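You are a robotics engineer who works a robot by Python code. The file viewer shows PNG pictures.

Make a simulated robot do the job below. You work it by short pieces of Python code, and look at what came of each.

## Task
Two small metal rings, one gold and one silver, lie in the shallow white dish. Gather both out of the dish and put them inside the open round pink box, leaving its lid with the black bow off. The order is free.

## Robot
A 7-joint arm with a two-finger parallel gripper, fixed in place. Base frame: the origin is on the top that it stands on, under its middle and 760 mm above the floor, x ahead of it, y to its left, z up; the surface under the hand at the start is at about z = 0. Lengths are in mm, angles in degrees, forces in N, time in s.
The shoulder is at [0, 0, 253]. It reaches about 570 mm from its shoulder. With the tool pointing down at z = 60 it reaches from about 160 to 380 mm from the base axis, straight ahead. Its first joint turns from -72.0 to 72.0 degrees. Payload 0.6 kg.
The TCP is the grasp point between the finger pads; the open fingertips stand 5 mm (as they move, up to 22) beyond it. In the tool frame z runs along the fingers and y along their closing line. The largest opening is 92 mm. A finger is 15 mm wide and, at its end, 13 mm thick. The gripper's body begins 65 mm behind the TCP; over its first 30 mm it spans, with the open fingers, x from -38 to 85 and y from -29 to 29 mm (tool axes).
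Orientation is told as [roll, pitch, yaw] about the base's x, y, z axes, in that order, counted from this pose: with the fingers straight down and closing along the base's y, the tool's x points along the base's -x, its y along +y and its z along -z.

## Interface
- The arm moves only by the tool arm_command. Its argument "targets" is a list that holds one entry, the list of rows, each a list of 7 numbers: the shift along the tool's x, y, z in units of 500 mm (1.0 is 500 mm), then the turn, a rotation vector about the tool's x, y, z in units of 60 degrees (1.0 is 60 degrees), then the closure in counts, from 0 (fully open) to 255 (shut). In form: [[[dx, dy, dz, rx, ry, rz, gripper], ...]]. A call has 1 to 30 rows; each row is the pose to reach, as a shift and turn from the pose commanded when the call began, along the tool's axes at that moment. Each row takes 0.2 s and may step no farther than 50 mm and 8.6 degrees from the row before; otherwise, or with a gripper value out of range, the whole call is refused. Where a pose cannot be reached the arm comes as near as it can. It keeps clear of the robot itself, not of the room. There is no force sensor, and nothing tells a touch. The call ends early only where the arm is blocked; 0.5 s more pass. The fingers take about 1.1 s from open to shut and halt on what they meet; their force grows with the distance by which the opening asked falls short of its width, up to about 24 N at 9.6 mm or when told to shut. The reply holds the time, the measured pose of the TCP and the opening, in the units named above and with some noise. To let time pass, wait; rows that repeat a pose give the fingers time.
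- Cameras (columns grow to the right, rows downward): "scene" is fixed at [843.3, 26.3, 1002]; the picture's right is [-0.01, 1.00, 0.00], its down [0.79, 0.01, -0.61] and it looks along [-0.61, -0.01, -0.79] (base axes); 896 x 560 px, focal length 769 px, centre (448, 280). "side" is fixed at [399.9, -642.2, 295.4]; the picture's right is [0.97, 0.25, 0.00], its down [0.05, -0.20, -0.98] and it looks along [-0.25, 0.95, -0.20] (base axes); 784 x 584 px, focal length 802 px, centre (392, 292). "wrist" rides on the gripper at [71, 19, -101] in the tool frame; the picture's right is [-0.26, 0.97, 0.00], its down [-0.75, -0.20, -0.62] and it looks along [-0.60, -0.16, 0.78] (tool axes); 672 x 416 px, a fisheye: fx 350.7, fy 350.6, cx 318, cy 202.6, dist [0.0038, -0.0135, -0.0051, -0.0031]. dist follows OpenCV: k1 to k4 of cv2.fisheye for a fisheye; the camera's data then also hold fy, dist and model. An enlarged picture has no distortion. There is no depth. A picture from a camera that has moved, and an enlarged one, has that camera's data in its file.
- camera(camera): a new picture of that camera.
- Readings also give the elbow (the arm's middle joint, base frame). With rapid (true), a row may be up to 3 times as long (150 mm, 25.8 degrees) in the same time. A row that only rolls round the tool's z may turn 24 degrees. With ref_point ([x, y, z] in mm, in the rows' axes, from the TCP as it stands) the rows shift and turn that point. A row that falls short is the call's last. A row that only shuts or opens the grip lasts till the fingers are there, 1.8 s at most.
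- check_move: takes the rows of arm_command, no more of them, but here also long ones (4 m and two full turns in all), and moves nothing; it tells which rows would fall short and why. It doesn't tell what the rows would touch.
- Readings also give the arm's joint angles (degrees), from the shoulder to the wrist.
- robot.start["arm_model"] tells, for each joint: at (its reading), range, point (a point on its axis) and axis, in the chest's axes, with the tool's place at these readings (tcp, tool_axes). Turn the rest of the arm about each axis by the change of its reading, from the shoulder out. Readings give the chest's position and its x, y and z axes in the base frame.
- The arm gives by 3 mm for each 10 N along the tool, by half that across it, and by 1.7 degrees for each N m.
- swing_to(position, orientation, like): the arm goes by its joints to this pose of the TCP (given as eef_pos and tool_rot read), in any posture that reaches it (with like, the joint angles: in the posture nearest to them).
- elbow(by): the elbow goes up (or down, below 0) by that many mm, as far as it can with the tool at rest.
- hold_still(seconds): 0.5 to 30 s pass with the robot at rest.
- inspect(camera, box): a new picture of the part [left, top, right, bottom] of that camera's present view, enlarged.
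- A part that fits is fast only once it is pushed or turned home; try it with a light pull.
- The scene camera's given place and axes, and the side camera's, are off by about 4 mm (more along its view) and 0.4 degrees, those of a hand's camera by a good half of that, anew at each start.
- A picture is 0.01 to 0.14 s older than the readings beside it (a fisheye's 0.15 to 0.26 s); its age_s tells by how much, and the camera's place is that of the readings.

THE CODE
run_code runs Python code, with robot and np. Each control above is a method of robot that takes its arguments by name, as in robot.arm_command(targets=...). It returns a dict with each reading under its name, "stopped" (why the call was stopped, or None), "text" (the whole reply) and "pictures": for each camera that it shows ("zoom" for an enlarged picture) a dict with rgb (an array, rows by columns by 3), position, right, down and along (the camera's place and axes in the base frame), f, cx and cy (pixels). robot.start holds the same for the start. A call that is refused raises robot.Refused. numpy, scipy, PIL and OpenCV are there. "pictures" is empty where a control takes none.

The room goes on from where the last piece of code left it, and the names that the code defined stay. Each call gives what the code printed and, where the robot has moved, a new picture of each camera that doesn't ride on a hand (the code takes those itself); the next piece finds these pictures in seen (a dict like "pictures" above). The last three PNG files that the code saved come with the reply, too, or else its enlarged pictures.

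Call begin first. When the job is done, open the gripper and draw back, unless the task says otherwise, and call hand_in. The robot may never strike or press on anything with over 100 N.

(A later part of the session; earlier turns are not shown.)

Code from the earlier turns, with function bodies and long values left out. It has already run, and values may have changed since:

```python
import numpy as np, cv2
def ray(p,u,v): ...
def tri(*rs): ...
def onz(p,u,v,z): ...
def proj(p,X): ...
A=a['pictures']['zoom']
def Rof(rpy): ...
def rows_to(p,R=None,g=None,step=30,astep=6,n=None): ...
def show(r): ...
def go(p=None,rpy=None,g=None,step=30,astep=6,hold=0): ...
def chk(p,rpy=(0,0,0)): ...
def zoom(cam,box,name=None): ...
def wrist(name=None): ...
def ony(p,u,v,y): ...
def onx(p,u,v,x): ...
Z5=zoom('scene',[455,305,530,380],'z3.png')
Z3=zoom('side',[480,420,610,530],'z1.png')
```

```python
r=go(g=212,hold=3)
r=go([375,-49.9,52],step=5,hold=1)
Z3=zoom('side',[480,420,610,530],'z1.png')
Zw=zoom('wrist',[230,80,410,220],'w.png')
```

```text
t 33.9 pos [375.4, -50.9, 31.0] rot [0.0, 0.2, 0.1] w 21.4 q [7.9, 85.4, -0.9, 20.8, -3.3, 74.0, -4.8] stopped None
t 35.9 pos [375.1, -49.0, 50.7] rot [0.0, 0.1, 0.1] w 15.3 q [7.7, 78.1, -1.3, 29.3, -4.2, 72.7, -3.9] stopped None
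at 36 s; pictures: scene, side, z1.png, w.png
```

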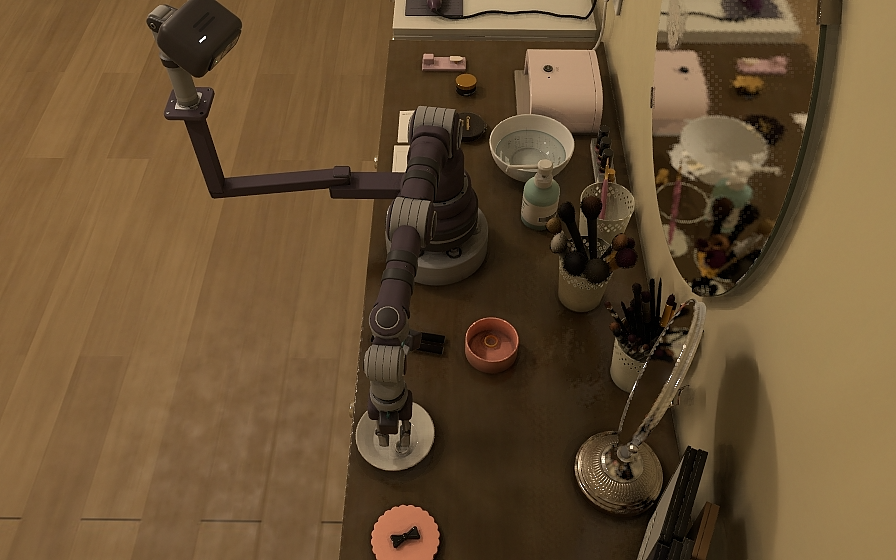

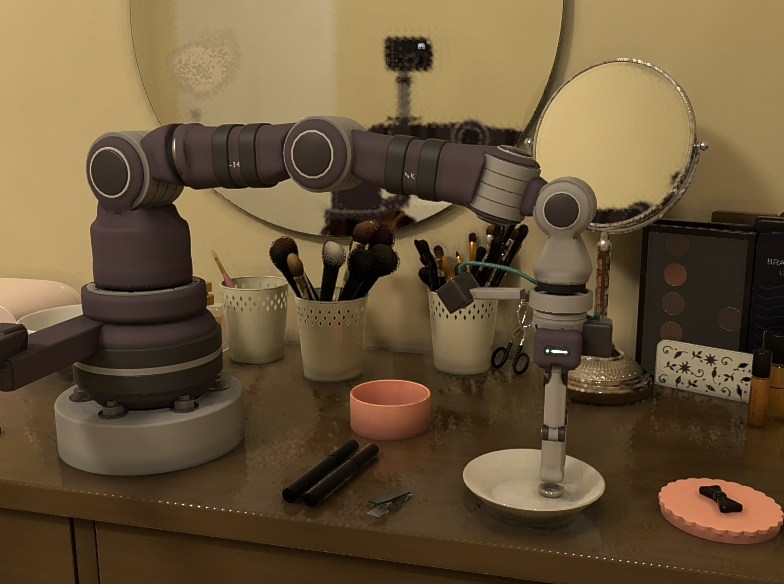

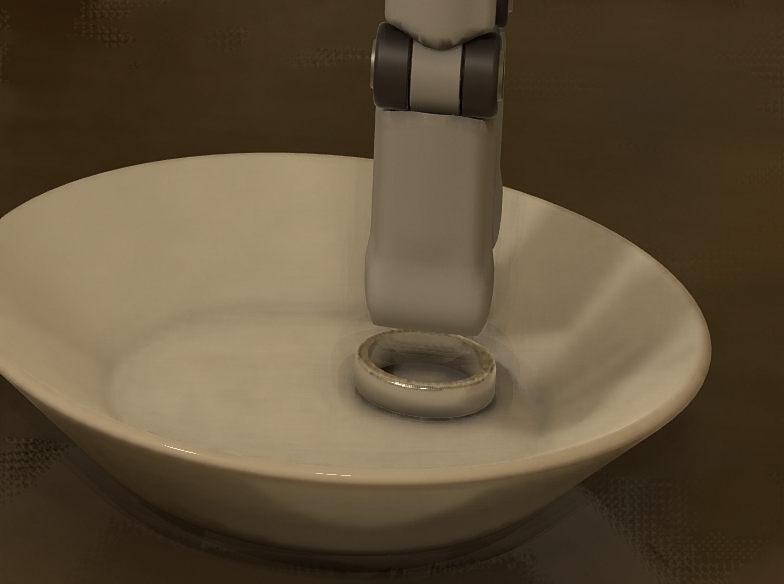

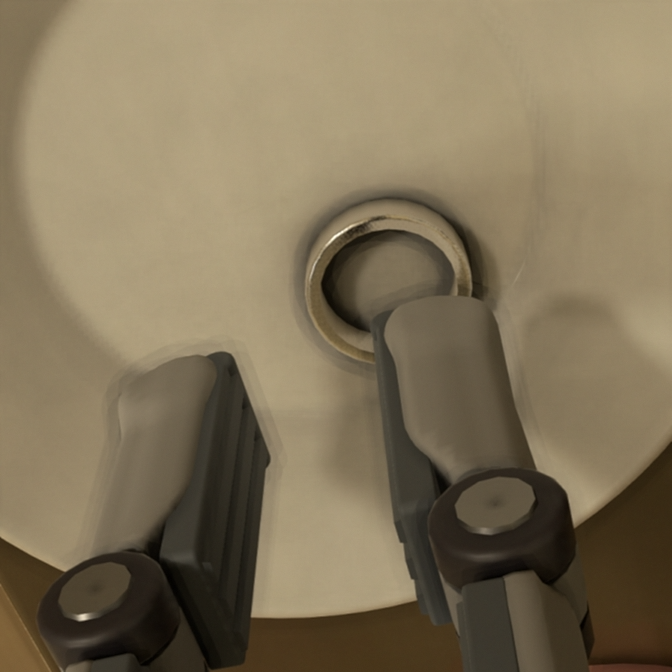

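```python
r=go([360,-49.9,80],g=180,step=10,hold=1)
Z3=zoom('side',[460,420,620,540],'z1.png')
Z4=zoom('scene',[350,395,445,475],'z2.png')
Zw=zoom('wrist',[190,10,450,240],'w.png')
```

```text
t 37.3 pos [357.8, -49.7, 79.1] rot [0.0, 0.1, 0.1] w 27.1 q [7.5, 62.7, -2.7, 51.2, -5.8, 66.0, -3.4] stopped None
at 37 s; pictures: scene, side, z1.png, z2.png, w.png
```

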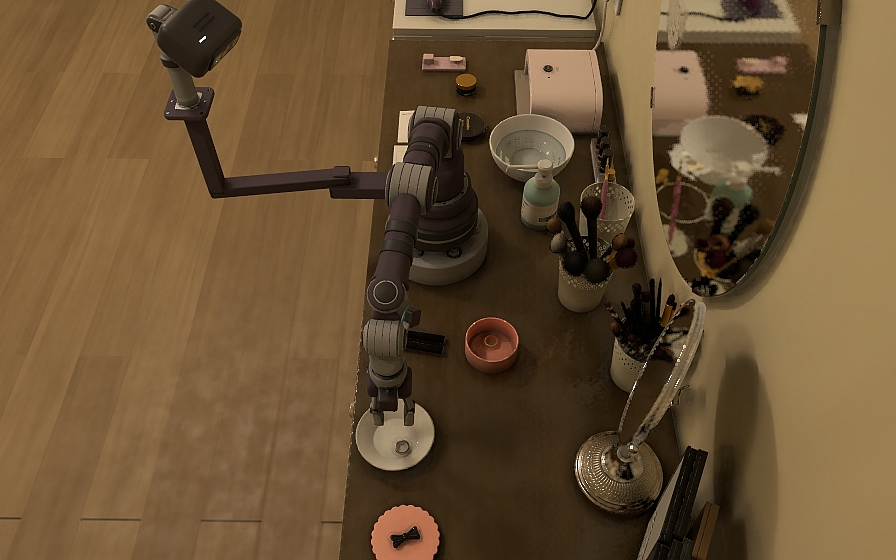

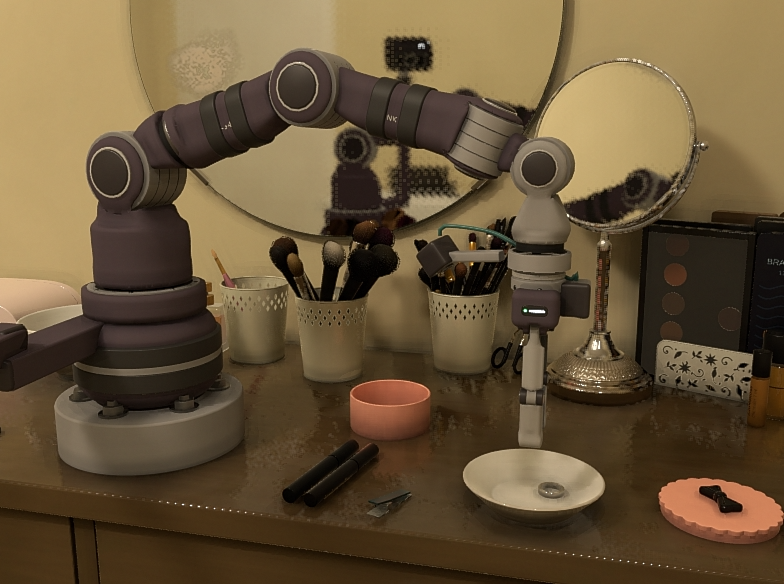

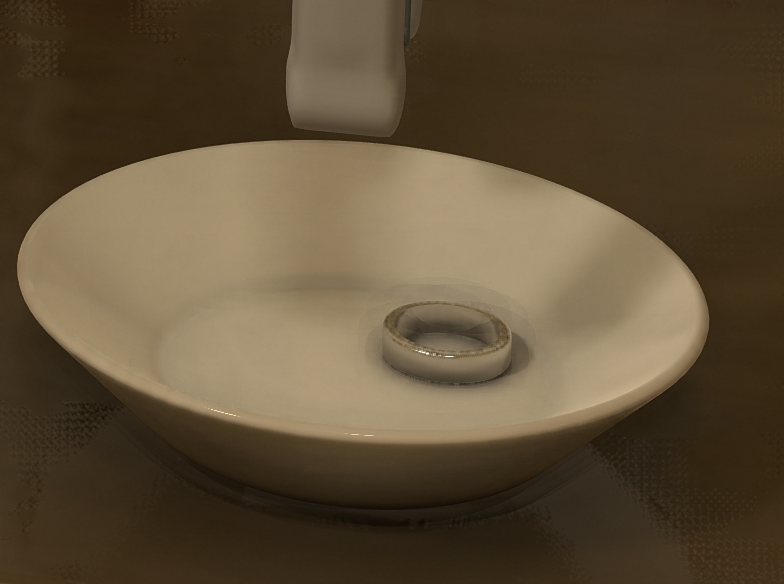

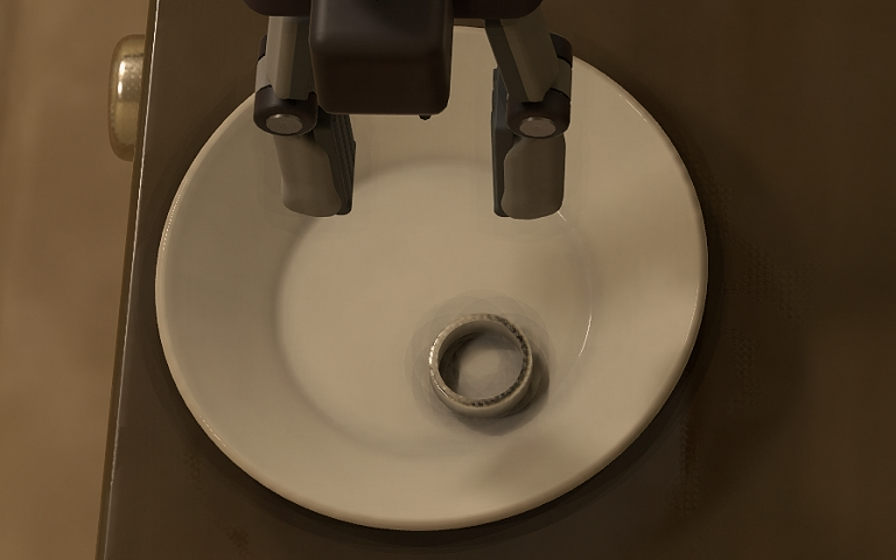

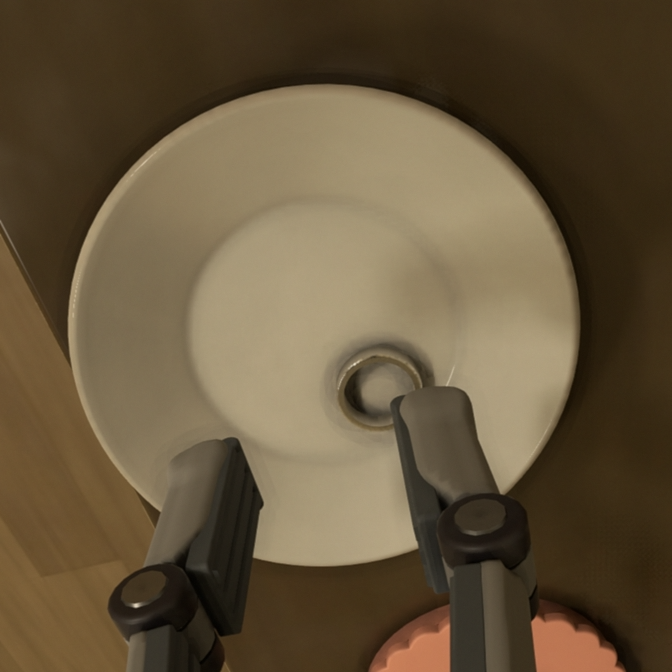

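```python
print('ring',tri(ray(Z4,481,360),ray(Z3,447,329)), onz(Z4,481,360,15.7))
print('floor',[onz(Z4,u,v,10.3).round(1) for u,v in [(277,310),(592,300),(435,160),(420,455)]])
print('floor wrist',[onz(Zw,u,v,10.3).round(1) for u,v in [(190,330),(457,325),(320,200),(320,460)]], onz(Zw,381,393,15.5))
```

```text
ring (array([372.09232732, -42.21128854,  15.56880456]), [0.86, 0.86]) [371.21419836 -42.09409931  15.7       ]
floor [array([358.2, -83.9,  10.3]), array([355.3, -20.8,  10.3]), array([324.4, -53.9,  10.3]), array([389.1, -53.6,  10.3])]
floor wrist [array([349.6, -80.4,  10.3]), array([364.8, -19.7,  10.3]), array([329.8, -43.2,  10.3]), array([392.2, -60.6,  10.3])] [374.58992771 -40.39334381  15.5       ]
at 37 s; pictures: none, as the robot has not moved
```

```python
old=onz(A,423,343,15.7);new=onz(Z4,481,360,15.7)
u=np.array([np.cos(np.radians(36)),np.sin(np.radians(36)),0]);v=np.array([-u[1],u[0],0])
P=np.array([375.5,-49.4,0])+(new-old)-1.5*u;P[2]=0
print(old,new,P)
chk(P+[0,0,30],(0,0,36))
r=go(P+[0,0,65],rpy=(0,0,36),g=180,step=8,astep=6,hold=1)
r=go(P+[0,0,40],step=6,hold=2)
Zw=zoom('wrist',[230,80,410,220],'w.png')
Z3=zoom('side',[480,420,610,530],'z1.png')
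Z4=zoom('scene',[350,400,445,475],'z2.png')
```

```text
[372.74283659 -51.92971501  15.7       ] [371.21419836 -42.09409931  15.7       ] [372.75783628 -40.44606218   0.        ]
[372.75783628 -40.44606218  30.        ] (0, 0, 36) every row is in reach
t 39.0 pos [372.8, -41.6, 64.8] rot [0.1, 0.3, 36.1] w 27.1 q [6.9, 74.5, -5.6, 32.3, -18.2, 72.7, -27.1] stopped None
t 40.4 pos [372.7, -40.2, 39.0] rot [0.0, 0.3, 36.1] w 27.1 q [6.7, 79.8, -5.7, 29.3, -16.7, 70.4, -28.1] stopped None
at 40 s; pictures: scene, side, w.png, z1.png, z2.png
```

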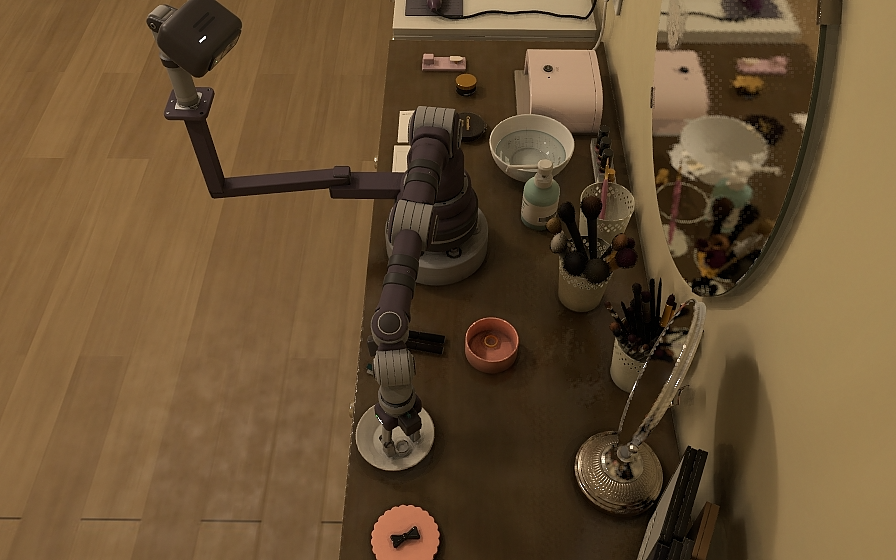

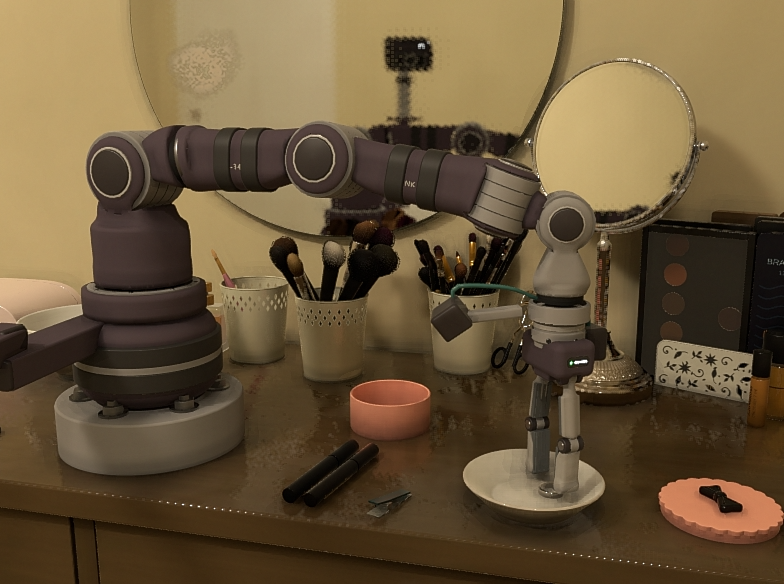

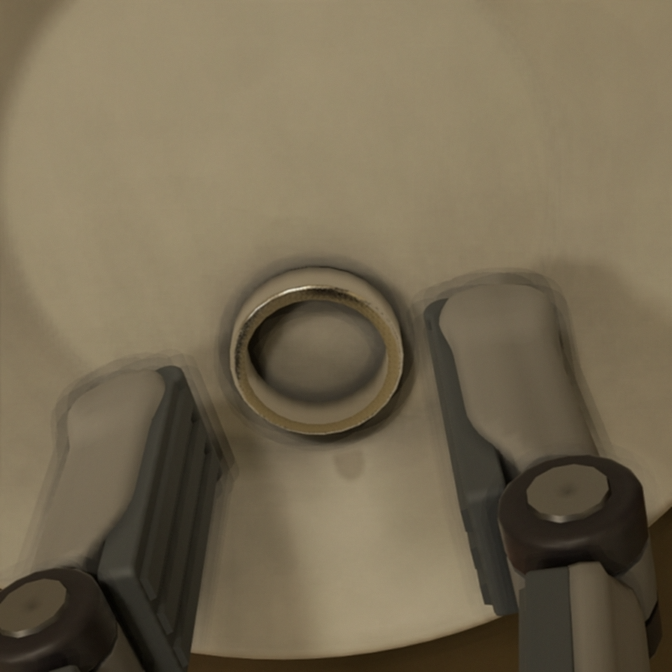

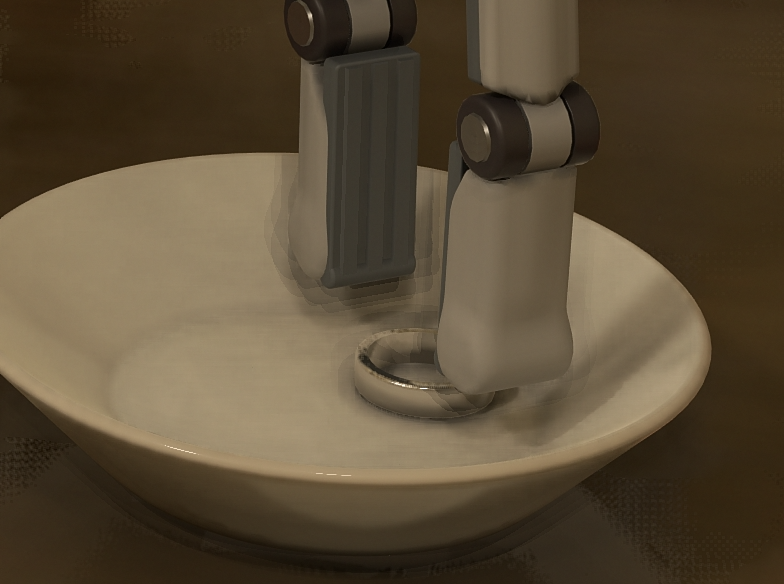

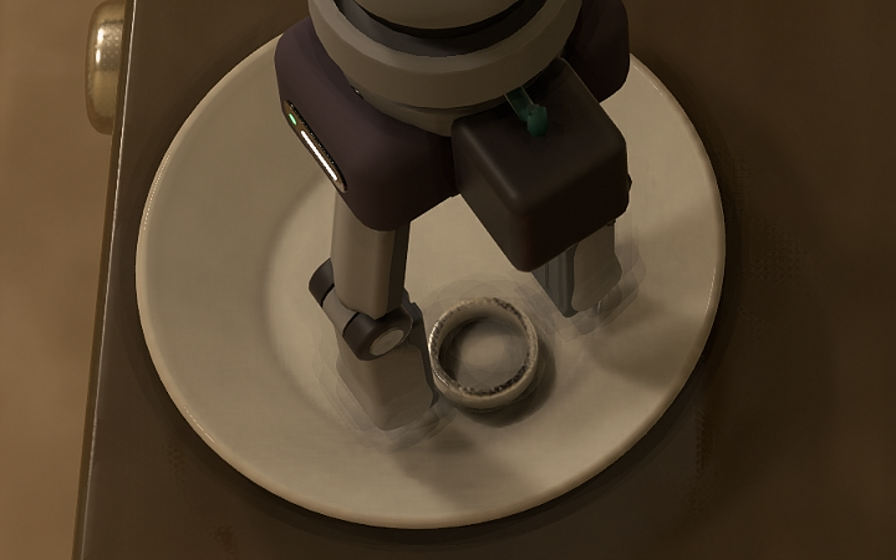

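```python
print('far pad corner',tri(ray(Z3,413,276),ray(Z4,566,316)))
print('pad mid',ony(Z3,371,281,-32.3))
r=go(P+[0,0,33],step=2.5,hold=1)
r=go(P+[0,0,30.3],step=1.2,hold=2)
Zw=zoom('wrist',[230,80,410,220],'w.png')
Z3=zoom('side',[480,420,610,530],'z1.png')
Z4=zoom('scene',[350,400,445,475],'z2.png')
```

```text
far pad corner (array([368.86305379, -26.73001644,  21.66257626]), [1.02, 1.02])
pad mid [363.86002302 -32.3         22.12779407]
t 41.5 pos [373.6, -39.9, 32.8] rot [0.1, 0.3, 36.1] w 27.1 q [6.6, 81.0, -6.0, 29.3, -16.6, 69.2, -28.1] stopped None
t 42.6 pos [372.1, -39.1, 28.8] rot [0.1, 0.3, 36.1] w 27.1 q [6.6, 81.5, -6.0, 28.9, -16.4, 69.1, -28.3] stopped None
at 43 s; pictures: scene, side, w.png, z1.png, z2.png
```

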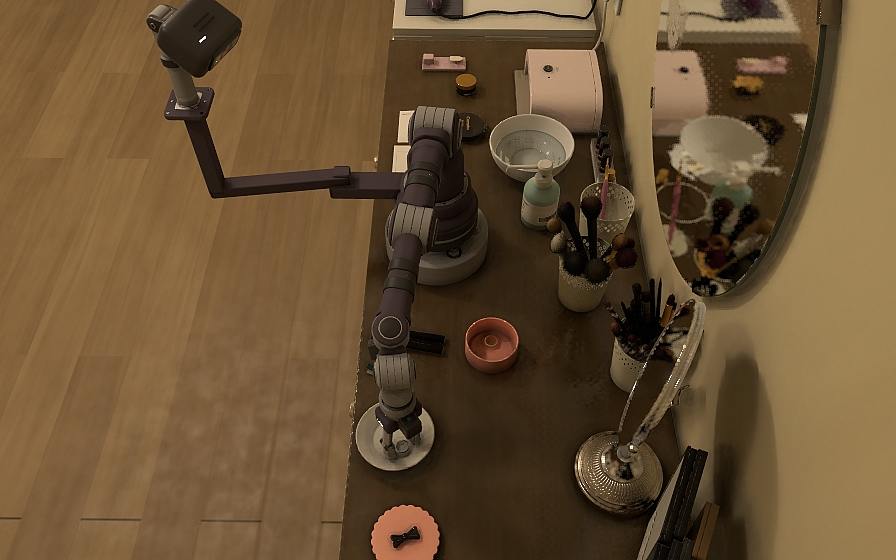

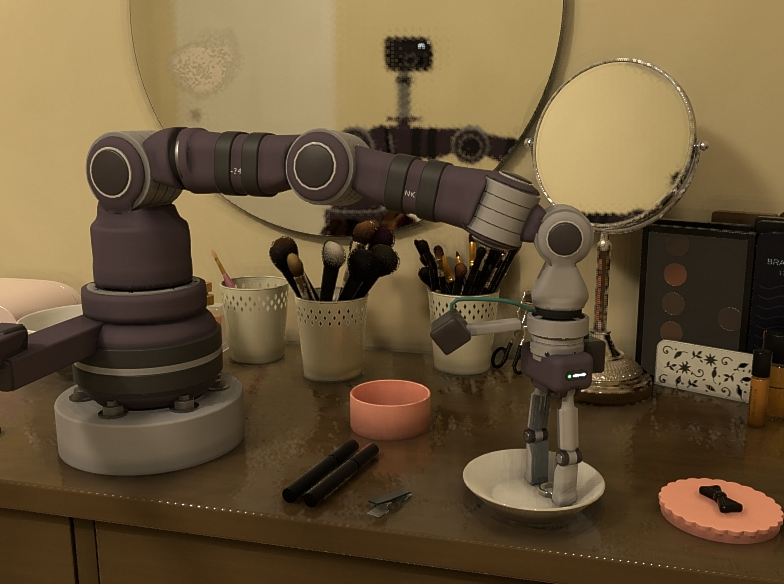

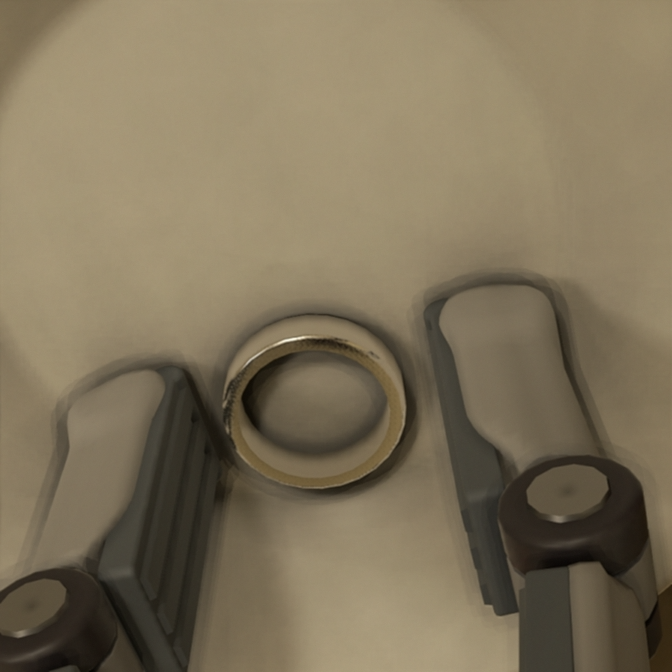

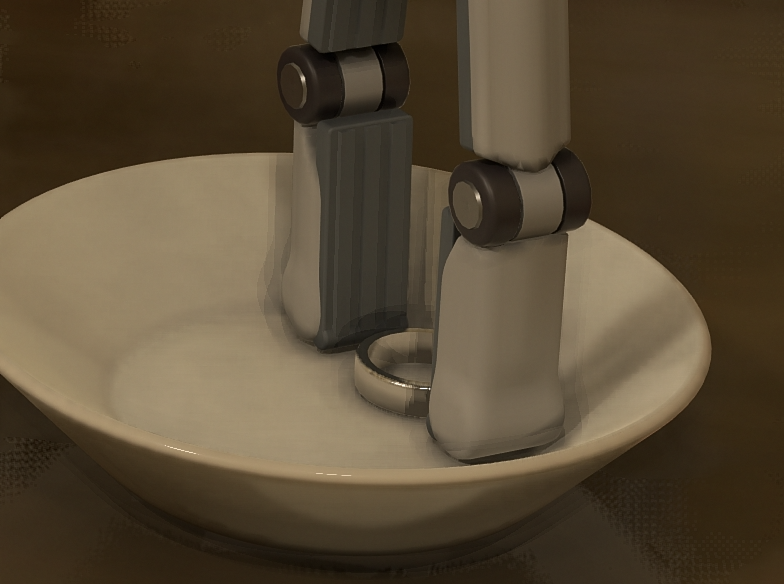

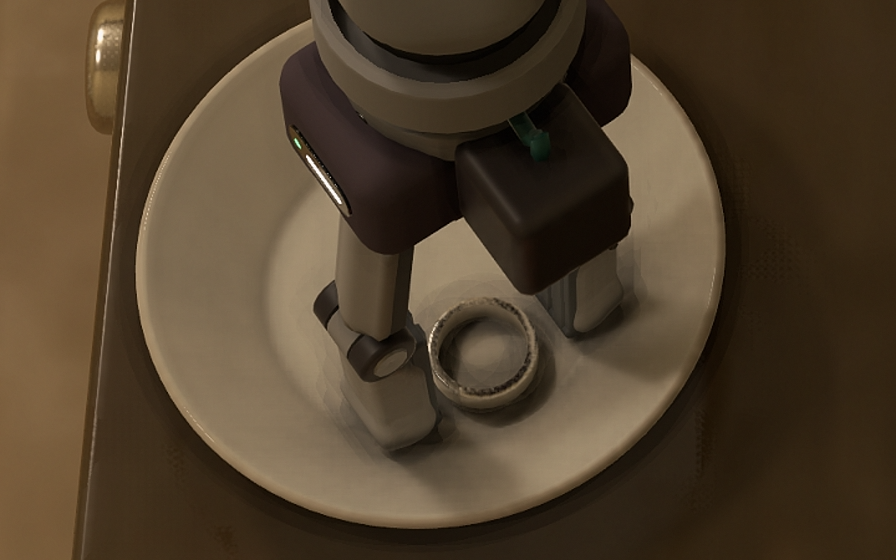

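```python
print('far pad corner',tri(ray(Z3,406,341),ray(Z4,568,336)))
r=go(P+[0,0,29.5]-0.4*v,step=1.2,hold=2)
Z3=zoom('side',[510,440,600,520],'z0.png')
r=go(g=210,hold=3)
Z3=zoom('side',[510,440,600,520],'z1.png')
Zw=zoom('wrist',[230,80,410,220],'w.png')
```

```text
far pad corner (array([368.04746607, -26.80364008,  11.11811917]), [1.23, 1.23])
t 43.3 pos [372.3, -41.1, 28.1] rot [0.1, 0.2, 36.1] w 27.1 q [6.8, 81.7, -5.8, 28.5, -16.3, 69.2, -28.4] stopped None
t 44.7 pos [372.6, -41.4, 28.4] rot [0.0, 0.2, 36.1] w 20.9 q [6.9, 81.8, -5.8, 28.3, -16.3, 69.3, -28.5] stopped None
at 45 s; pictures: scene, side, z0.png, z1.png, w.png
```

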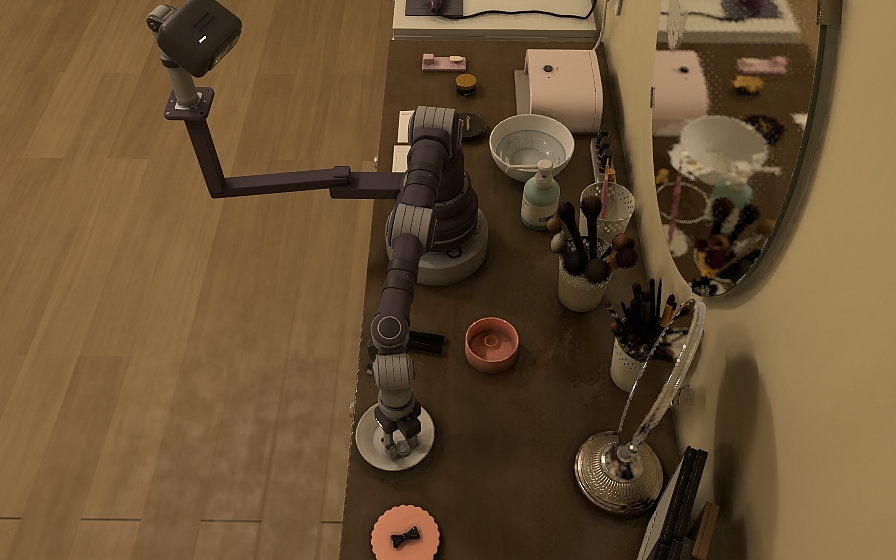

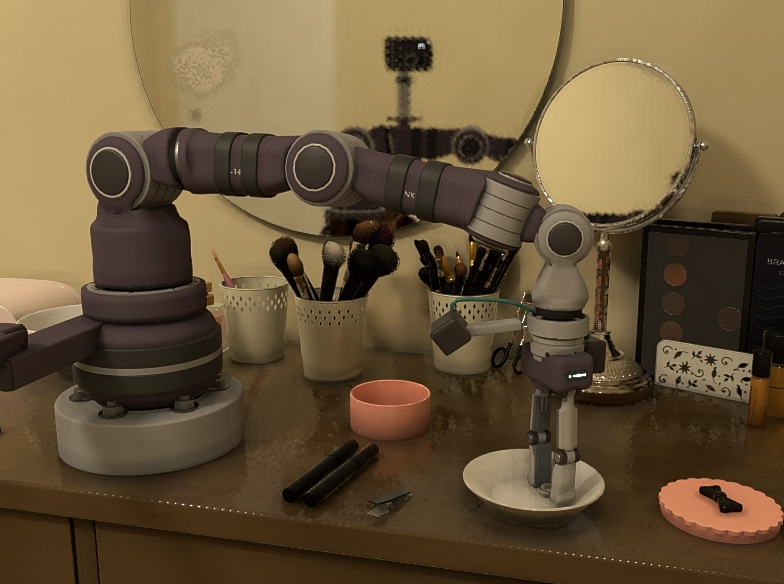

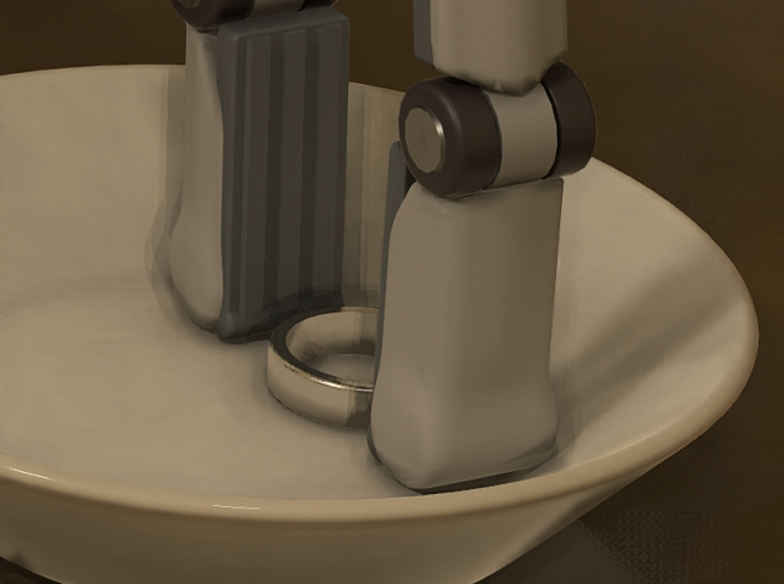

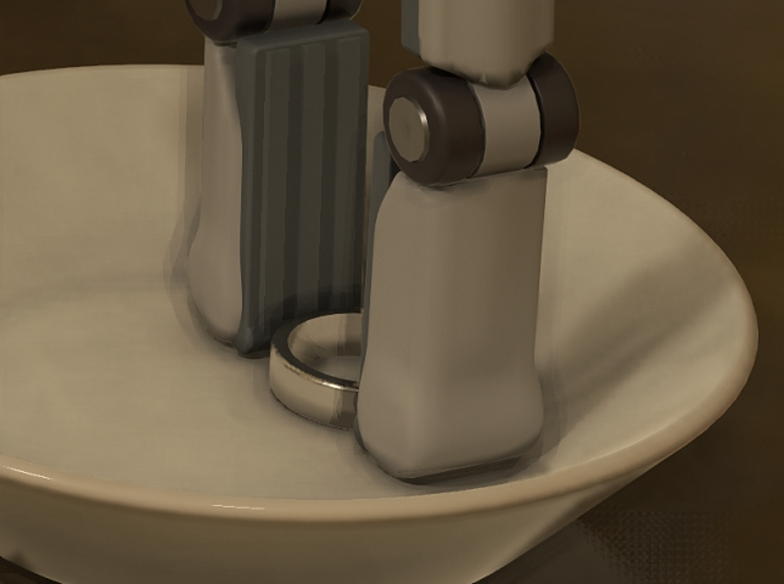

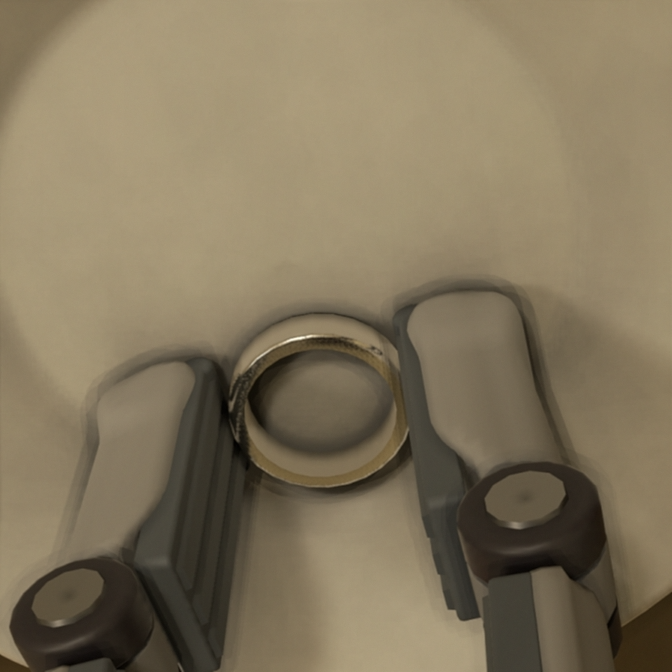

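```python
r=go(P+[0,0,36]-0.4*v,step=1.5)
r=go(P+[0,0,45]-0.4*v,step=3,hold=1)
Zw0=zoom('wrist',[230,80,410,220],'w0.png')
r=robot.hold_still(seconds=2);show(r)
Z3=zoom('side',[510,430,600,510],'z1.png')
Zw=zoom('wrist',[230,80,410,220],'w.png')
```

```text
t 46.2 pos [371.6, -42.2, 35.2] rot [0.0, 0.2, 36.1] w 20.9 q [6.7, 79.5, -6.4, 31.1, -17.3, 68.7, -27.8] stopped None
t 47.3 pos [374.1, -40.7, 44.6] rot [0.0, 0.2, 36.1] w 20.9 q [7.0, 79.3, -5.4, 28.9, -16.7, 71.2, -28.2] stopped None
t 49.3 pos [374.1, -40.7, 44.7] rot [0.0, 0.2, 36.1] w 20.9 q [6.9, 79.2, -5.4, 28.9, -16.6, 71.2, -28.2] stopped None
at 49 s; pictures: scene, side, w0.png, z1.png, w.png
```

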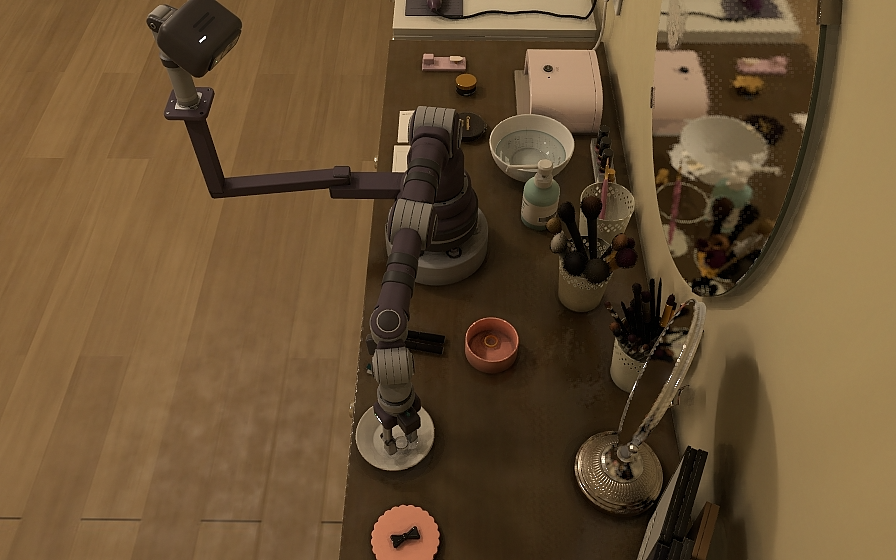

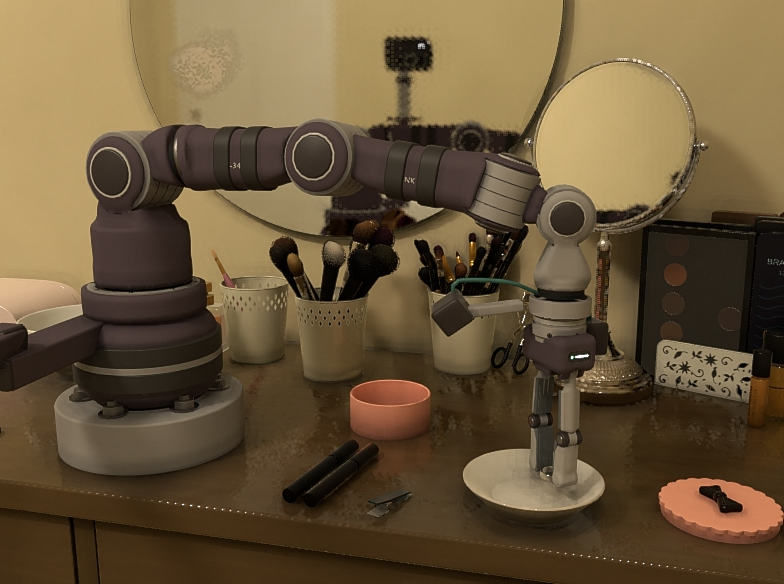

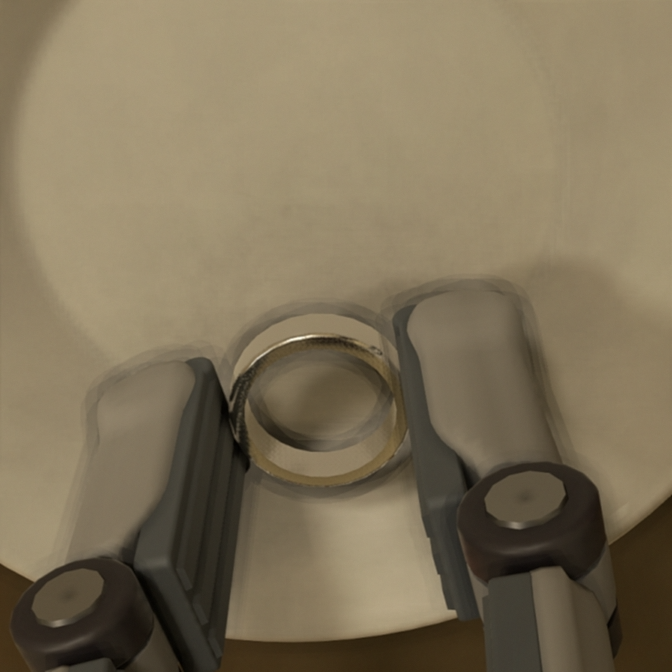

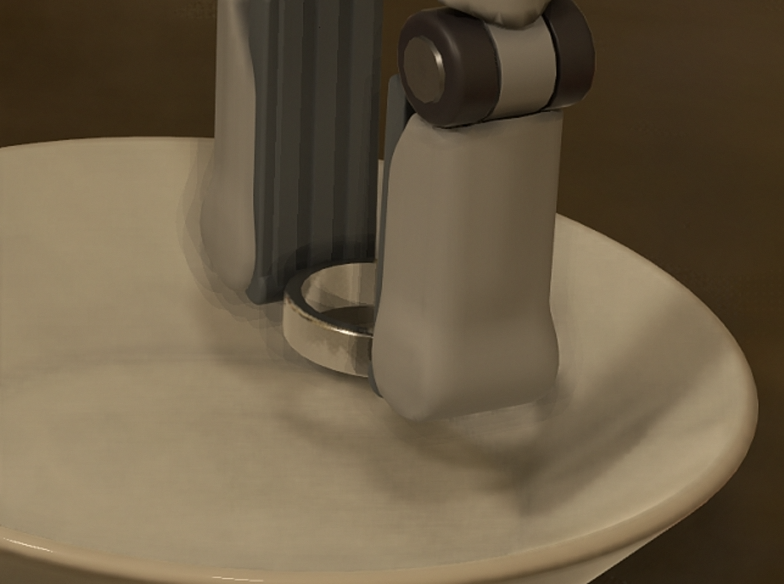

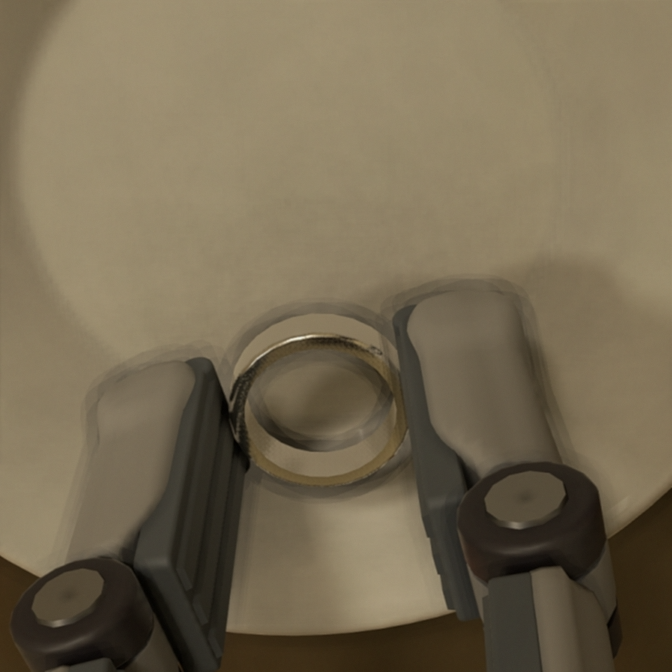

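```python
r=go([366,-41,78],step=6)
r=go([219,87,78],rpy=(0,0,0),step=10,astep=3,hold=1)
print('gold in box',onz(Z5,437,268,11), 'box rim',onz(Z5,444,258,36.9))
Z3=zoom('side',[310,330,470,460],'z1.png')
Z4=zoom('scene',[440,290,550,390],'z2.png')
Zw=zoom('wrist',[190,20,450,250],'w.png')
```

```text
t 51.1 pos [365.2, -41.3, 77.9] rot [0.0, 0.2, 36.1] w 20.9 q [6.2, 67.5, -7.9, 42.3, -20.8, 69.2, -25.8] stopped None
t 55.7 pos [220.4, 86.4, 76.2] rot [-0.2, -0.1, 0.1] w 20.9 q [-23.8, 29.6, -3.0, 117.2, -1.5, 33.2, 21.9] stopped None
gold in box [191.95193275  85.82071893  11.        ] box rim [206.5676884   85.72718862  36.9       ]
at 56 s; pictures: scene, side, z1.png, z2.png, w.png
```

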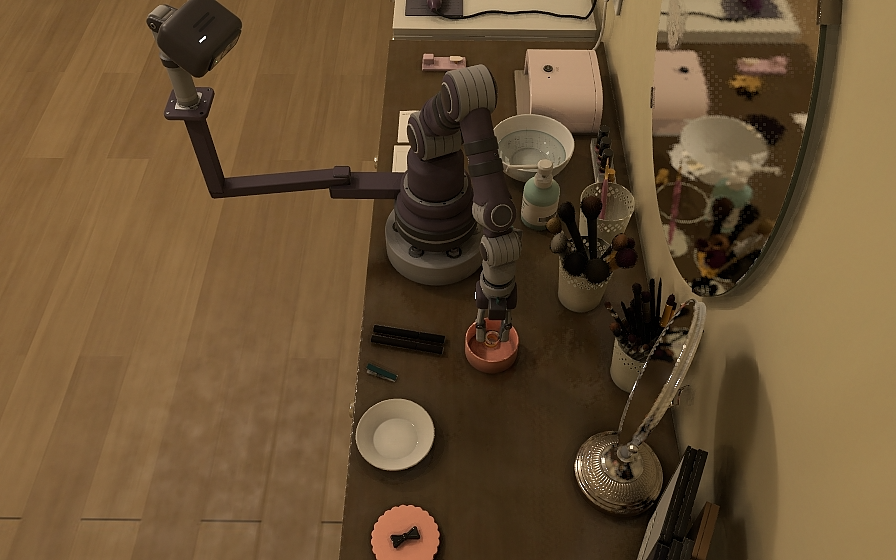

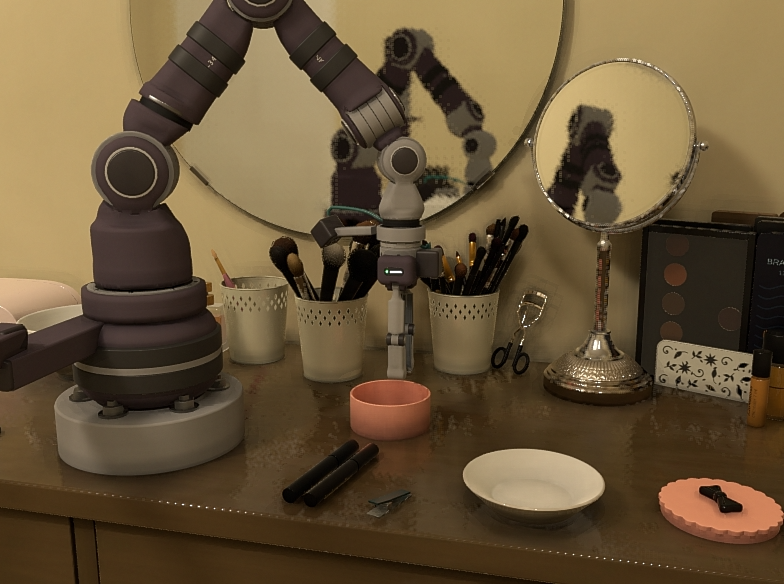

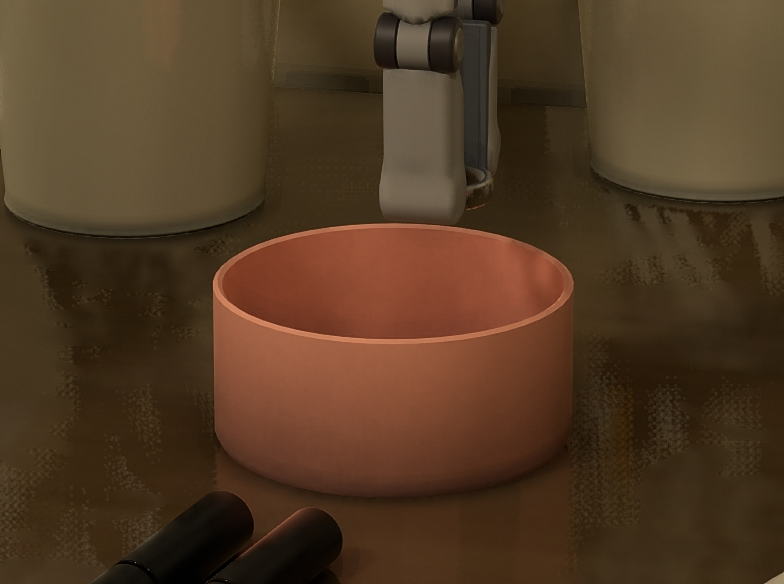

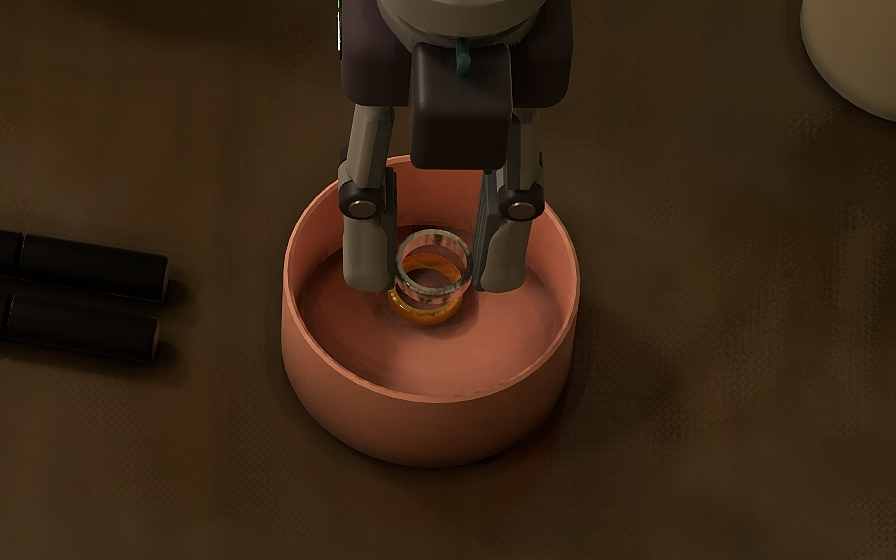

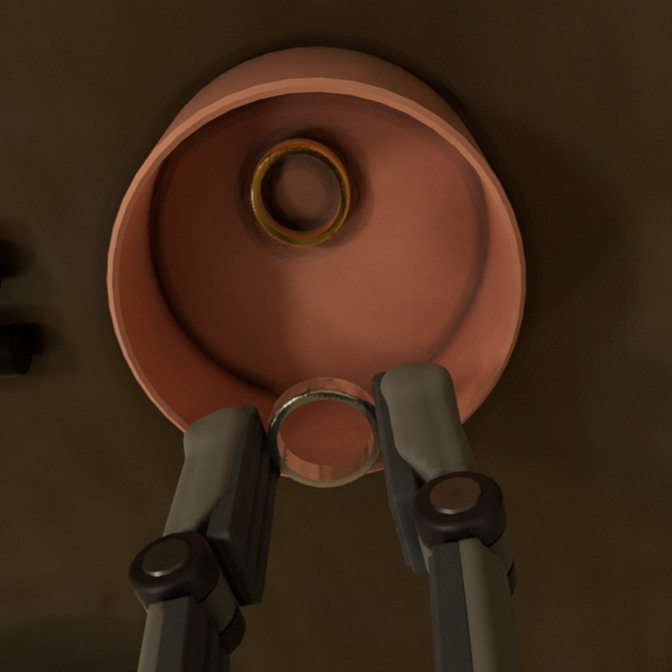

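```python
r=go([219,87,36],step=6,hold=1)
r=go([219,87,27],step=2,hold=2)
Z3=zoom('side',[310,330,470,460],'z1.png')
Z4=zoom('scene',[455,305,530,380],'z2.png')
Zw=zoom('wrist',[220,50,420,230],'w.png')
```

```text
t 57.5 pos [218.5, 86.6, 35.4] rot [-0.2, -0.2, 0.1] w 20.9 q [-25.9, 39.9, -5.4, 117.0, -3.5, 23.1, 23.0] stopped None
t 59.0 pos [219.8, 88.4, 26.4] rot [-0.2, -0.2, 0.1] w 20.9 q [-25.8, 42.6, -5.2, 115.7, -3.5, 21.7, 23.2] stopped None
at 59 s; pictures: scene, side, z1.png, z2.png, w.png
```

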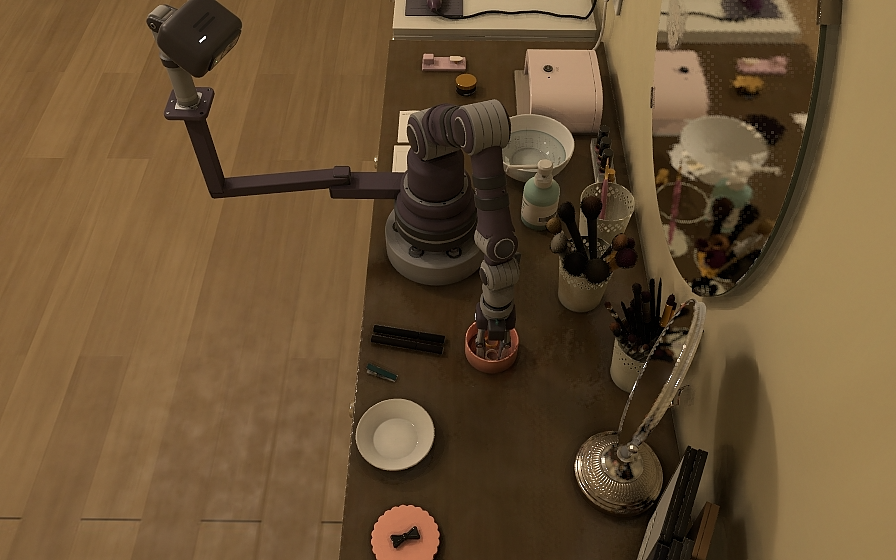

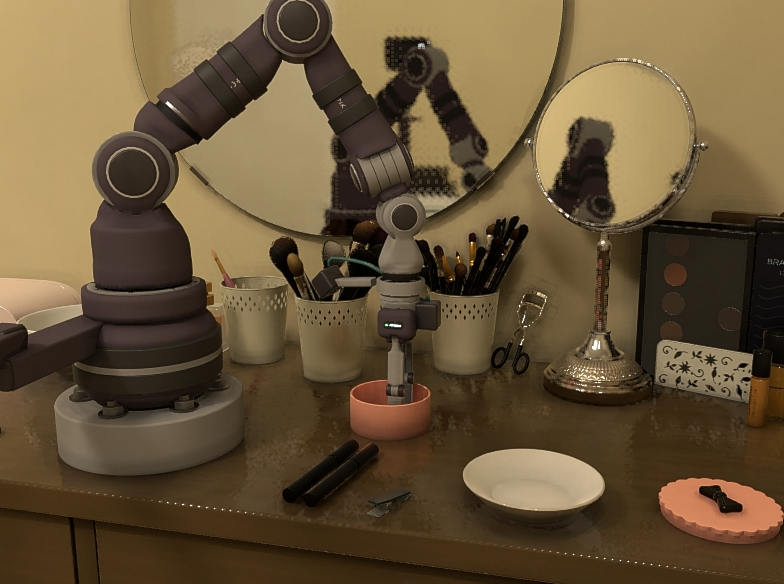

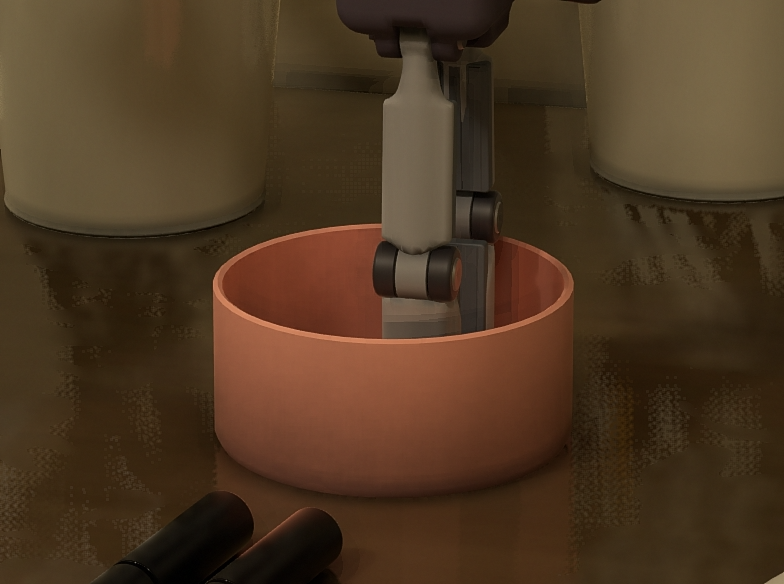

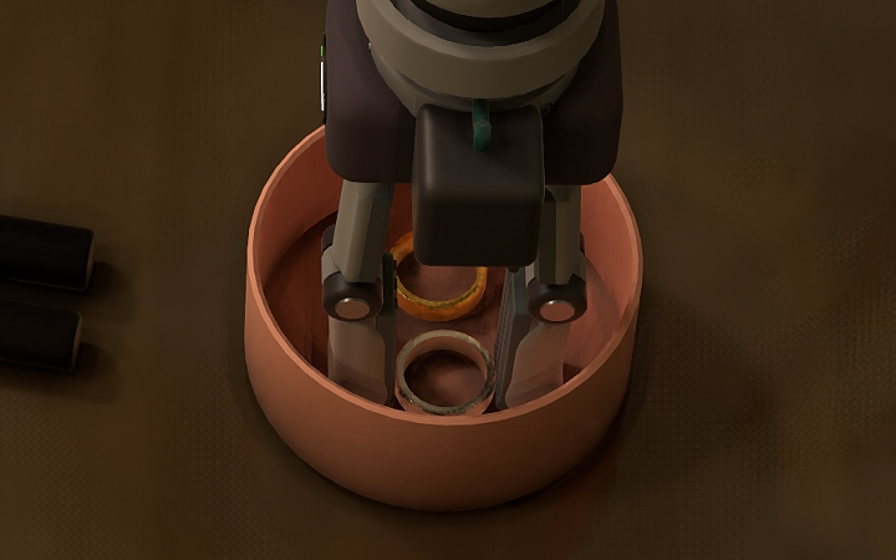

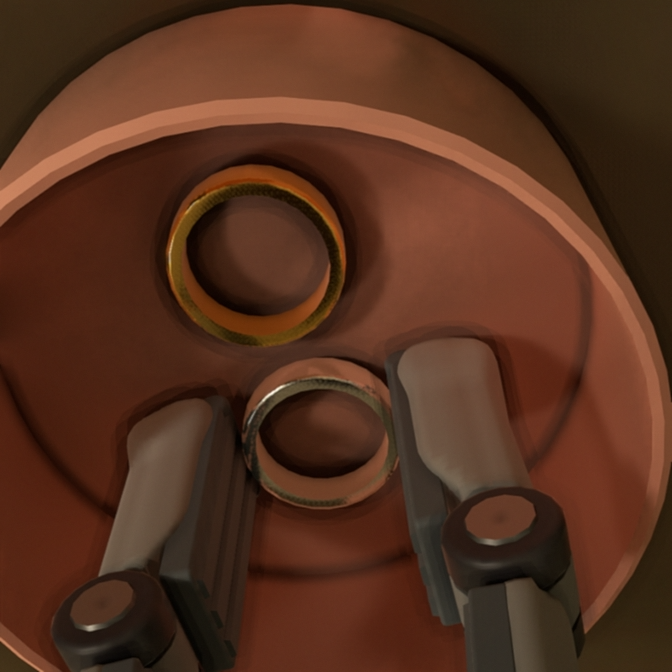

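```python
r=go(g=184,hold=3)
r=go([219,87,65],step=6)
r=go([219,87,120],step=15)
Zw=zoom('wrist',[220,10,420,190],'w.png')
r=go([269,40,225],g=0,step=25,hold=2)
r=robot.hold_still(seconds=2);show(r)
Z4=zoom('scene',[455,305,530,380],'z2.png')
Z6=zoom('scene',[330,290,560,560],'z1.png')
```

```text
t 60.2 pos [219.8, 88.4, 26.4] rot [-0.2, -0.2, 0.1] w 25.3 q [-25.8, 42.6, -5.2, 115.7, -3.5, 21.7, 23.1] stopped None
t 62.3 pos [218.4, 87.6, 64.4] rot [-0.2, -0.2, 0.1] w 25.3 q [-25.9, 32.3, -5.6, 117.9, -3.2, 29.8, 22.7] stopped None
t 63.6 pos [218.1, 85.0, 118.4] rot [-0.2, -0.2, 0.1] w 25.3 q [-26.2, 20.0, -5.8, 116.2, -2.5, 43.7, 22.3] stopped None
t 65.3 pos [269.0, 40.2, 224.6] rot [0.0, -0.1, 0.1] w 91.7 q [-12.4, 18.8, -7.6, 83.2, -11.6, 77.8, 16.5] stopped None
t 67.3 pos [269.1, 40.2, 224.5] rot [0.0, -0.2, 0.1] w 91.7 q [-12.5, 18.8, -7.7, 83.2, -11.5, 77.8, 16.4] stopped None
at 67 s; pictures: scene, side, w.png, z2.png, z1.png
```

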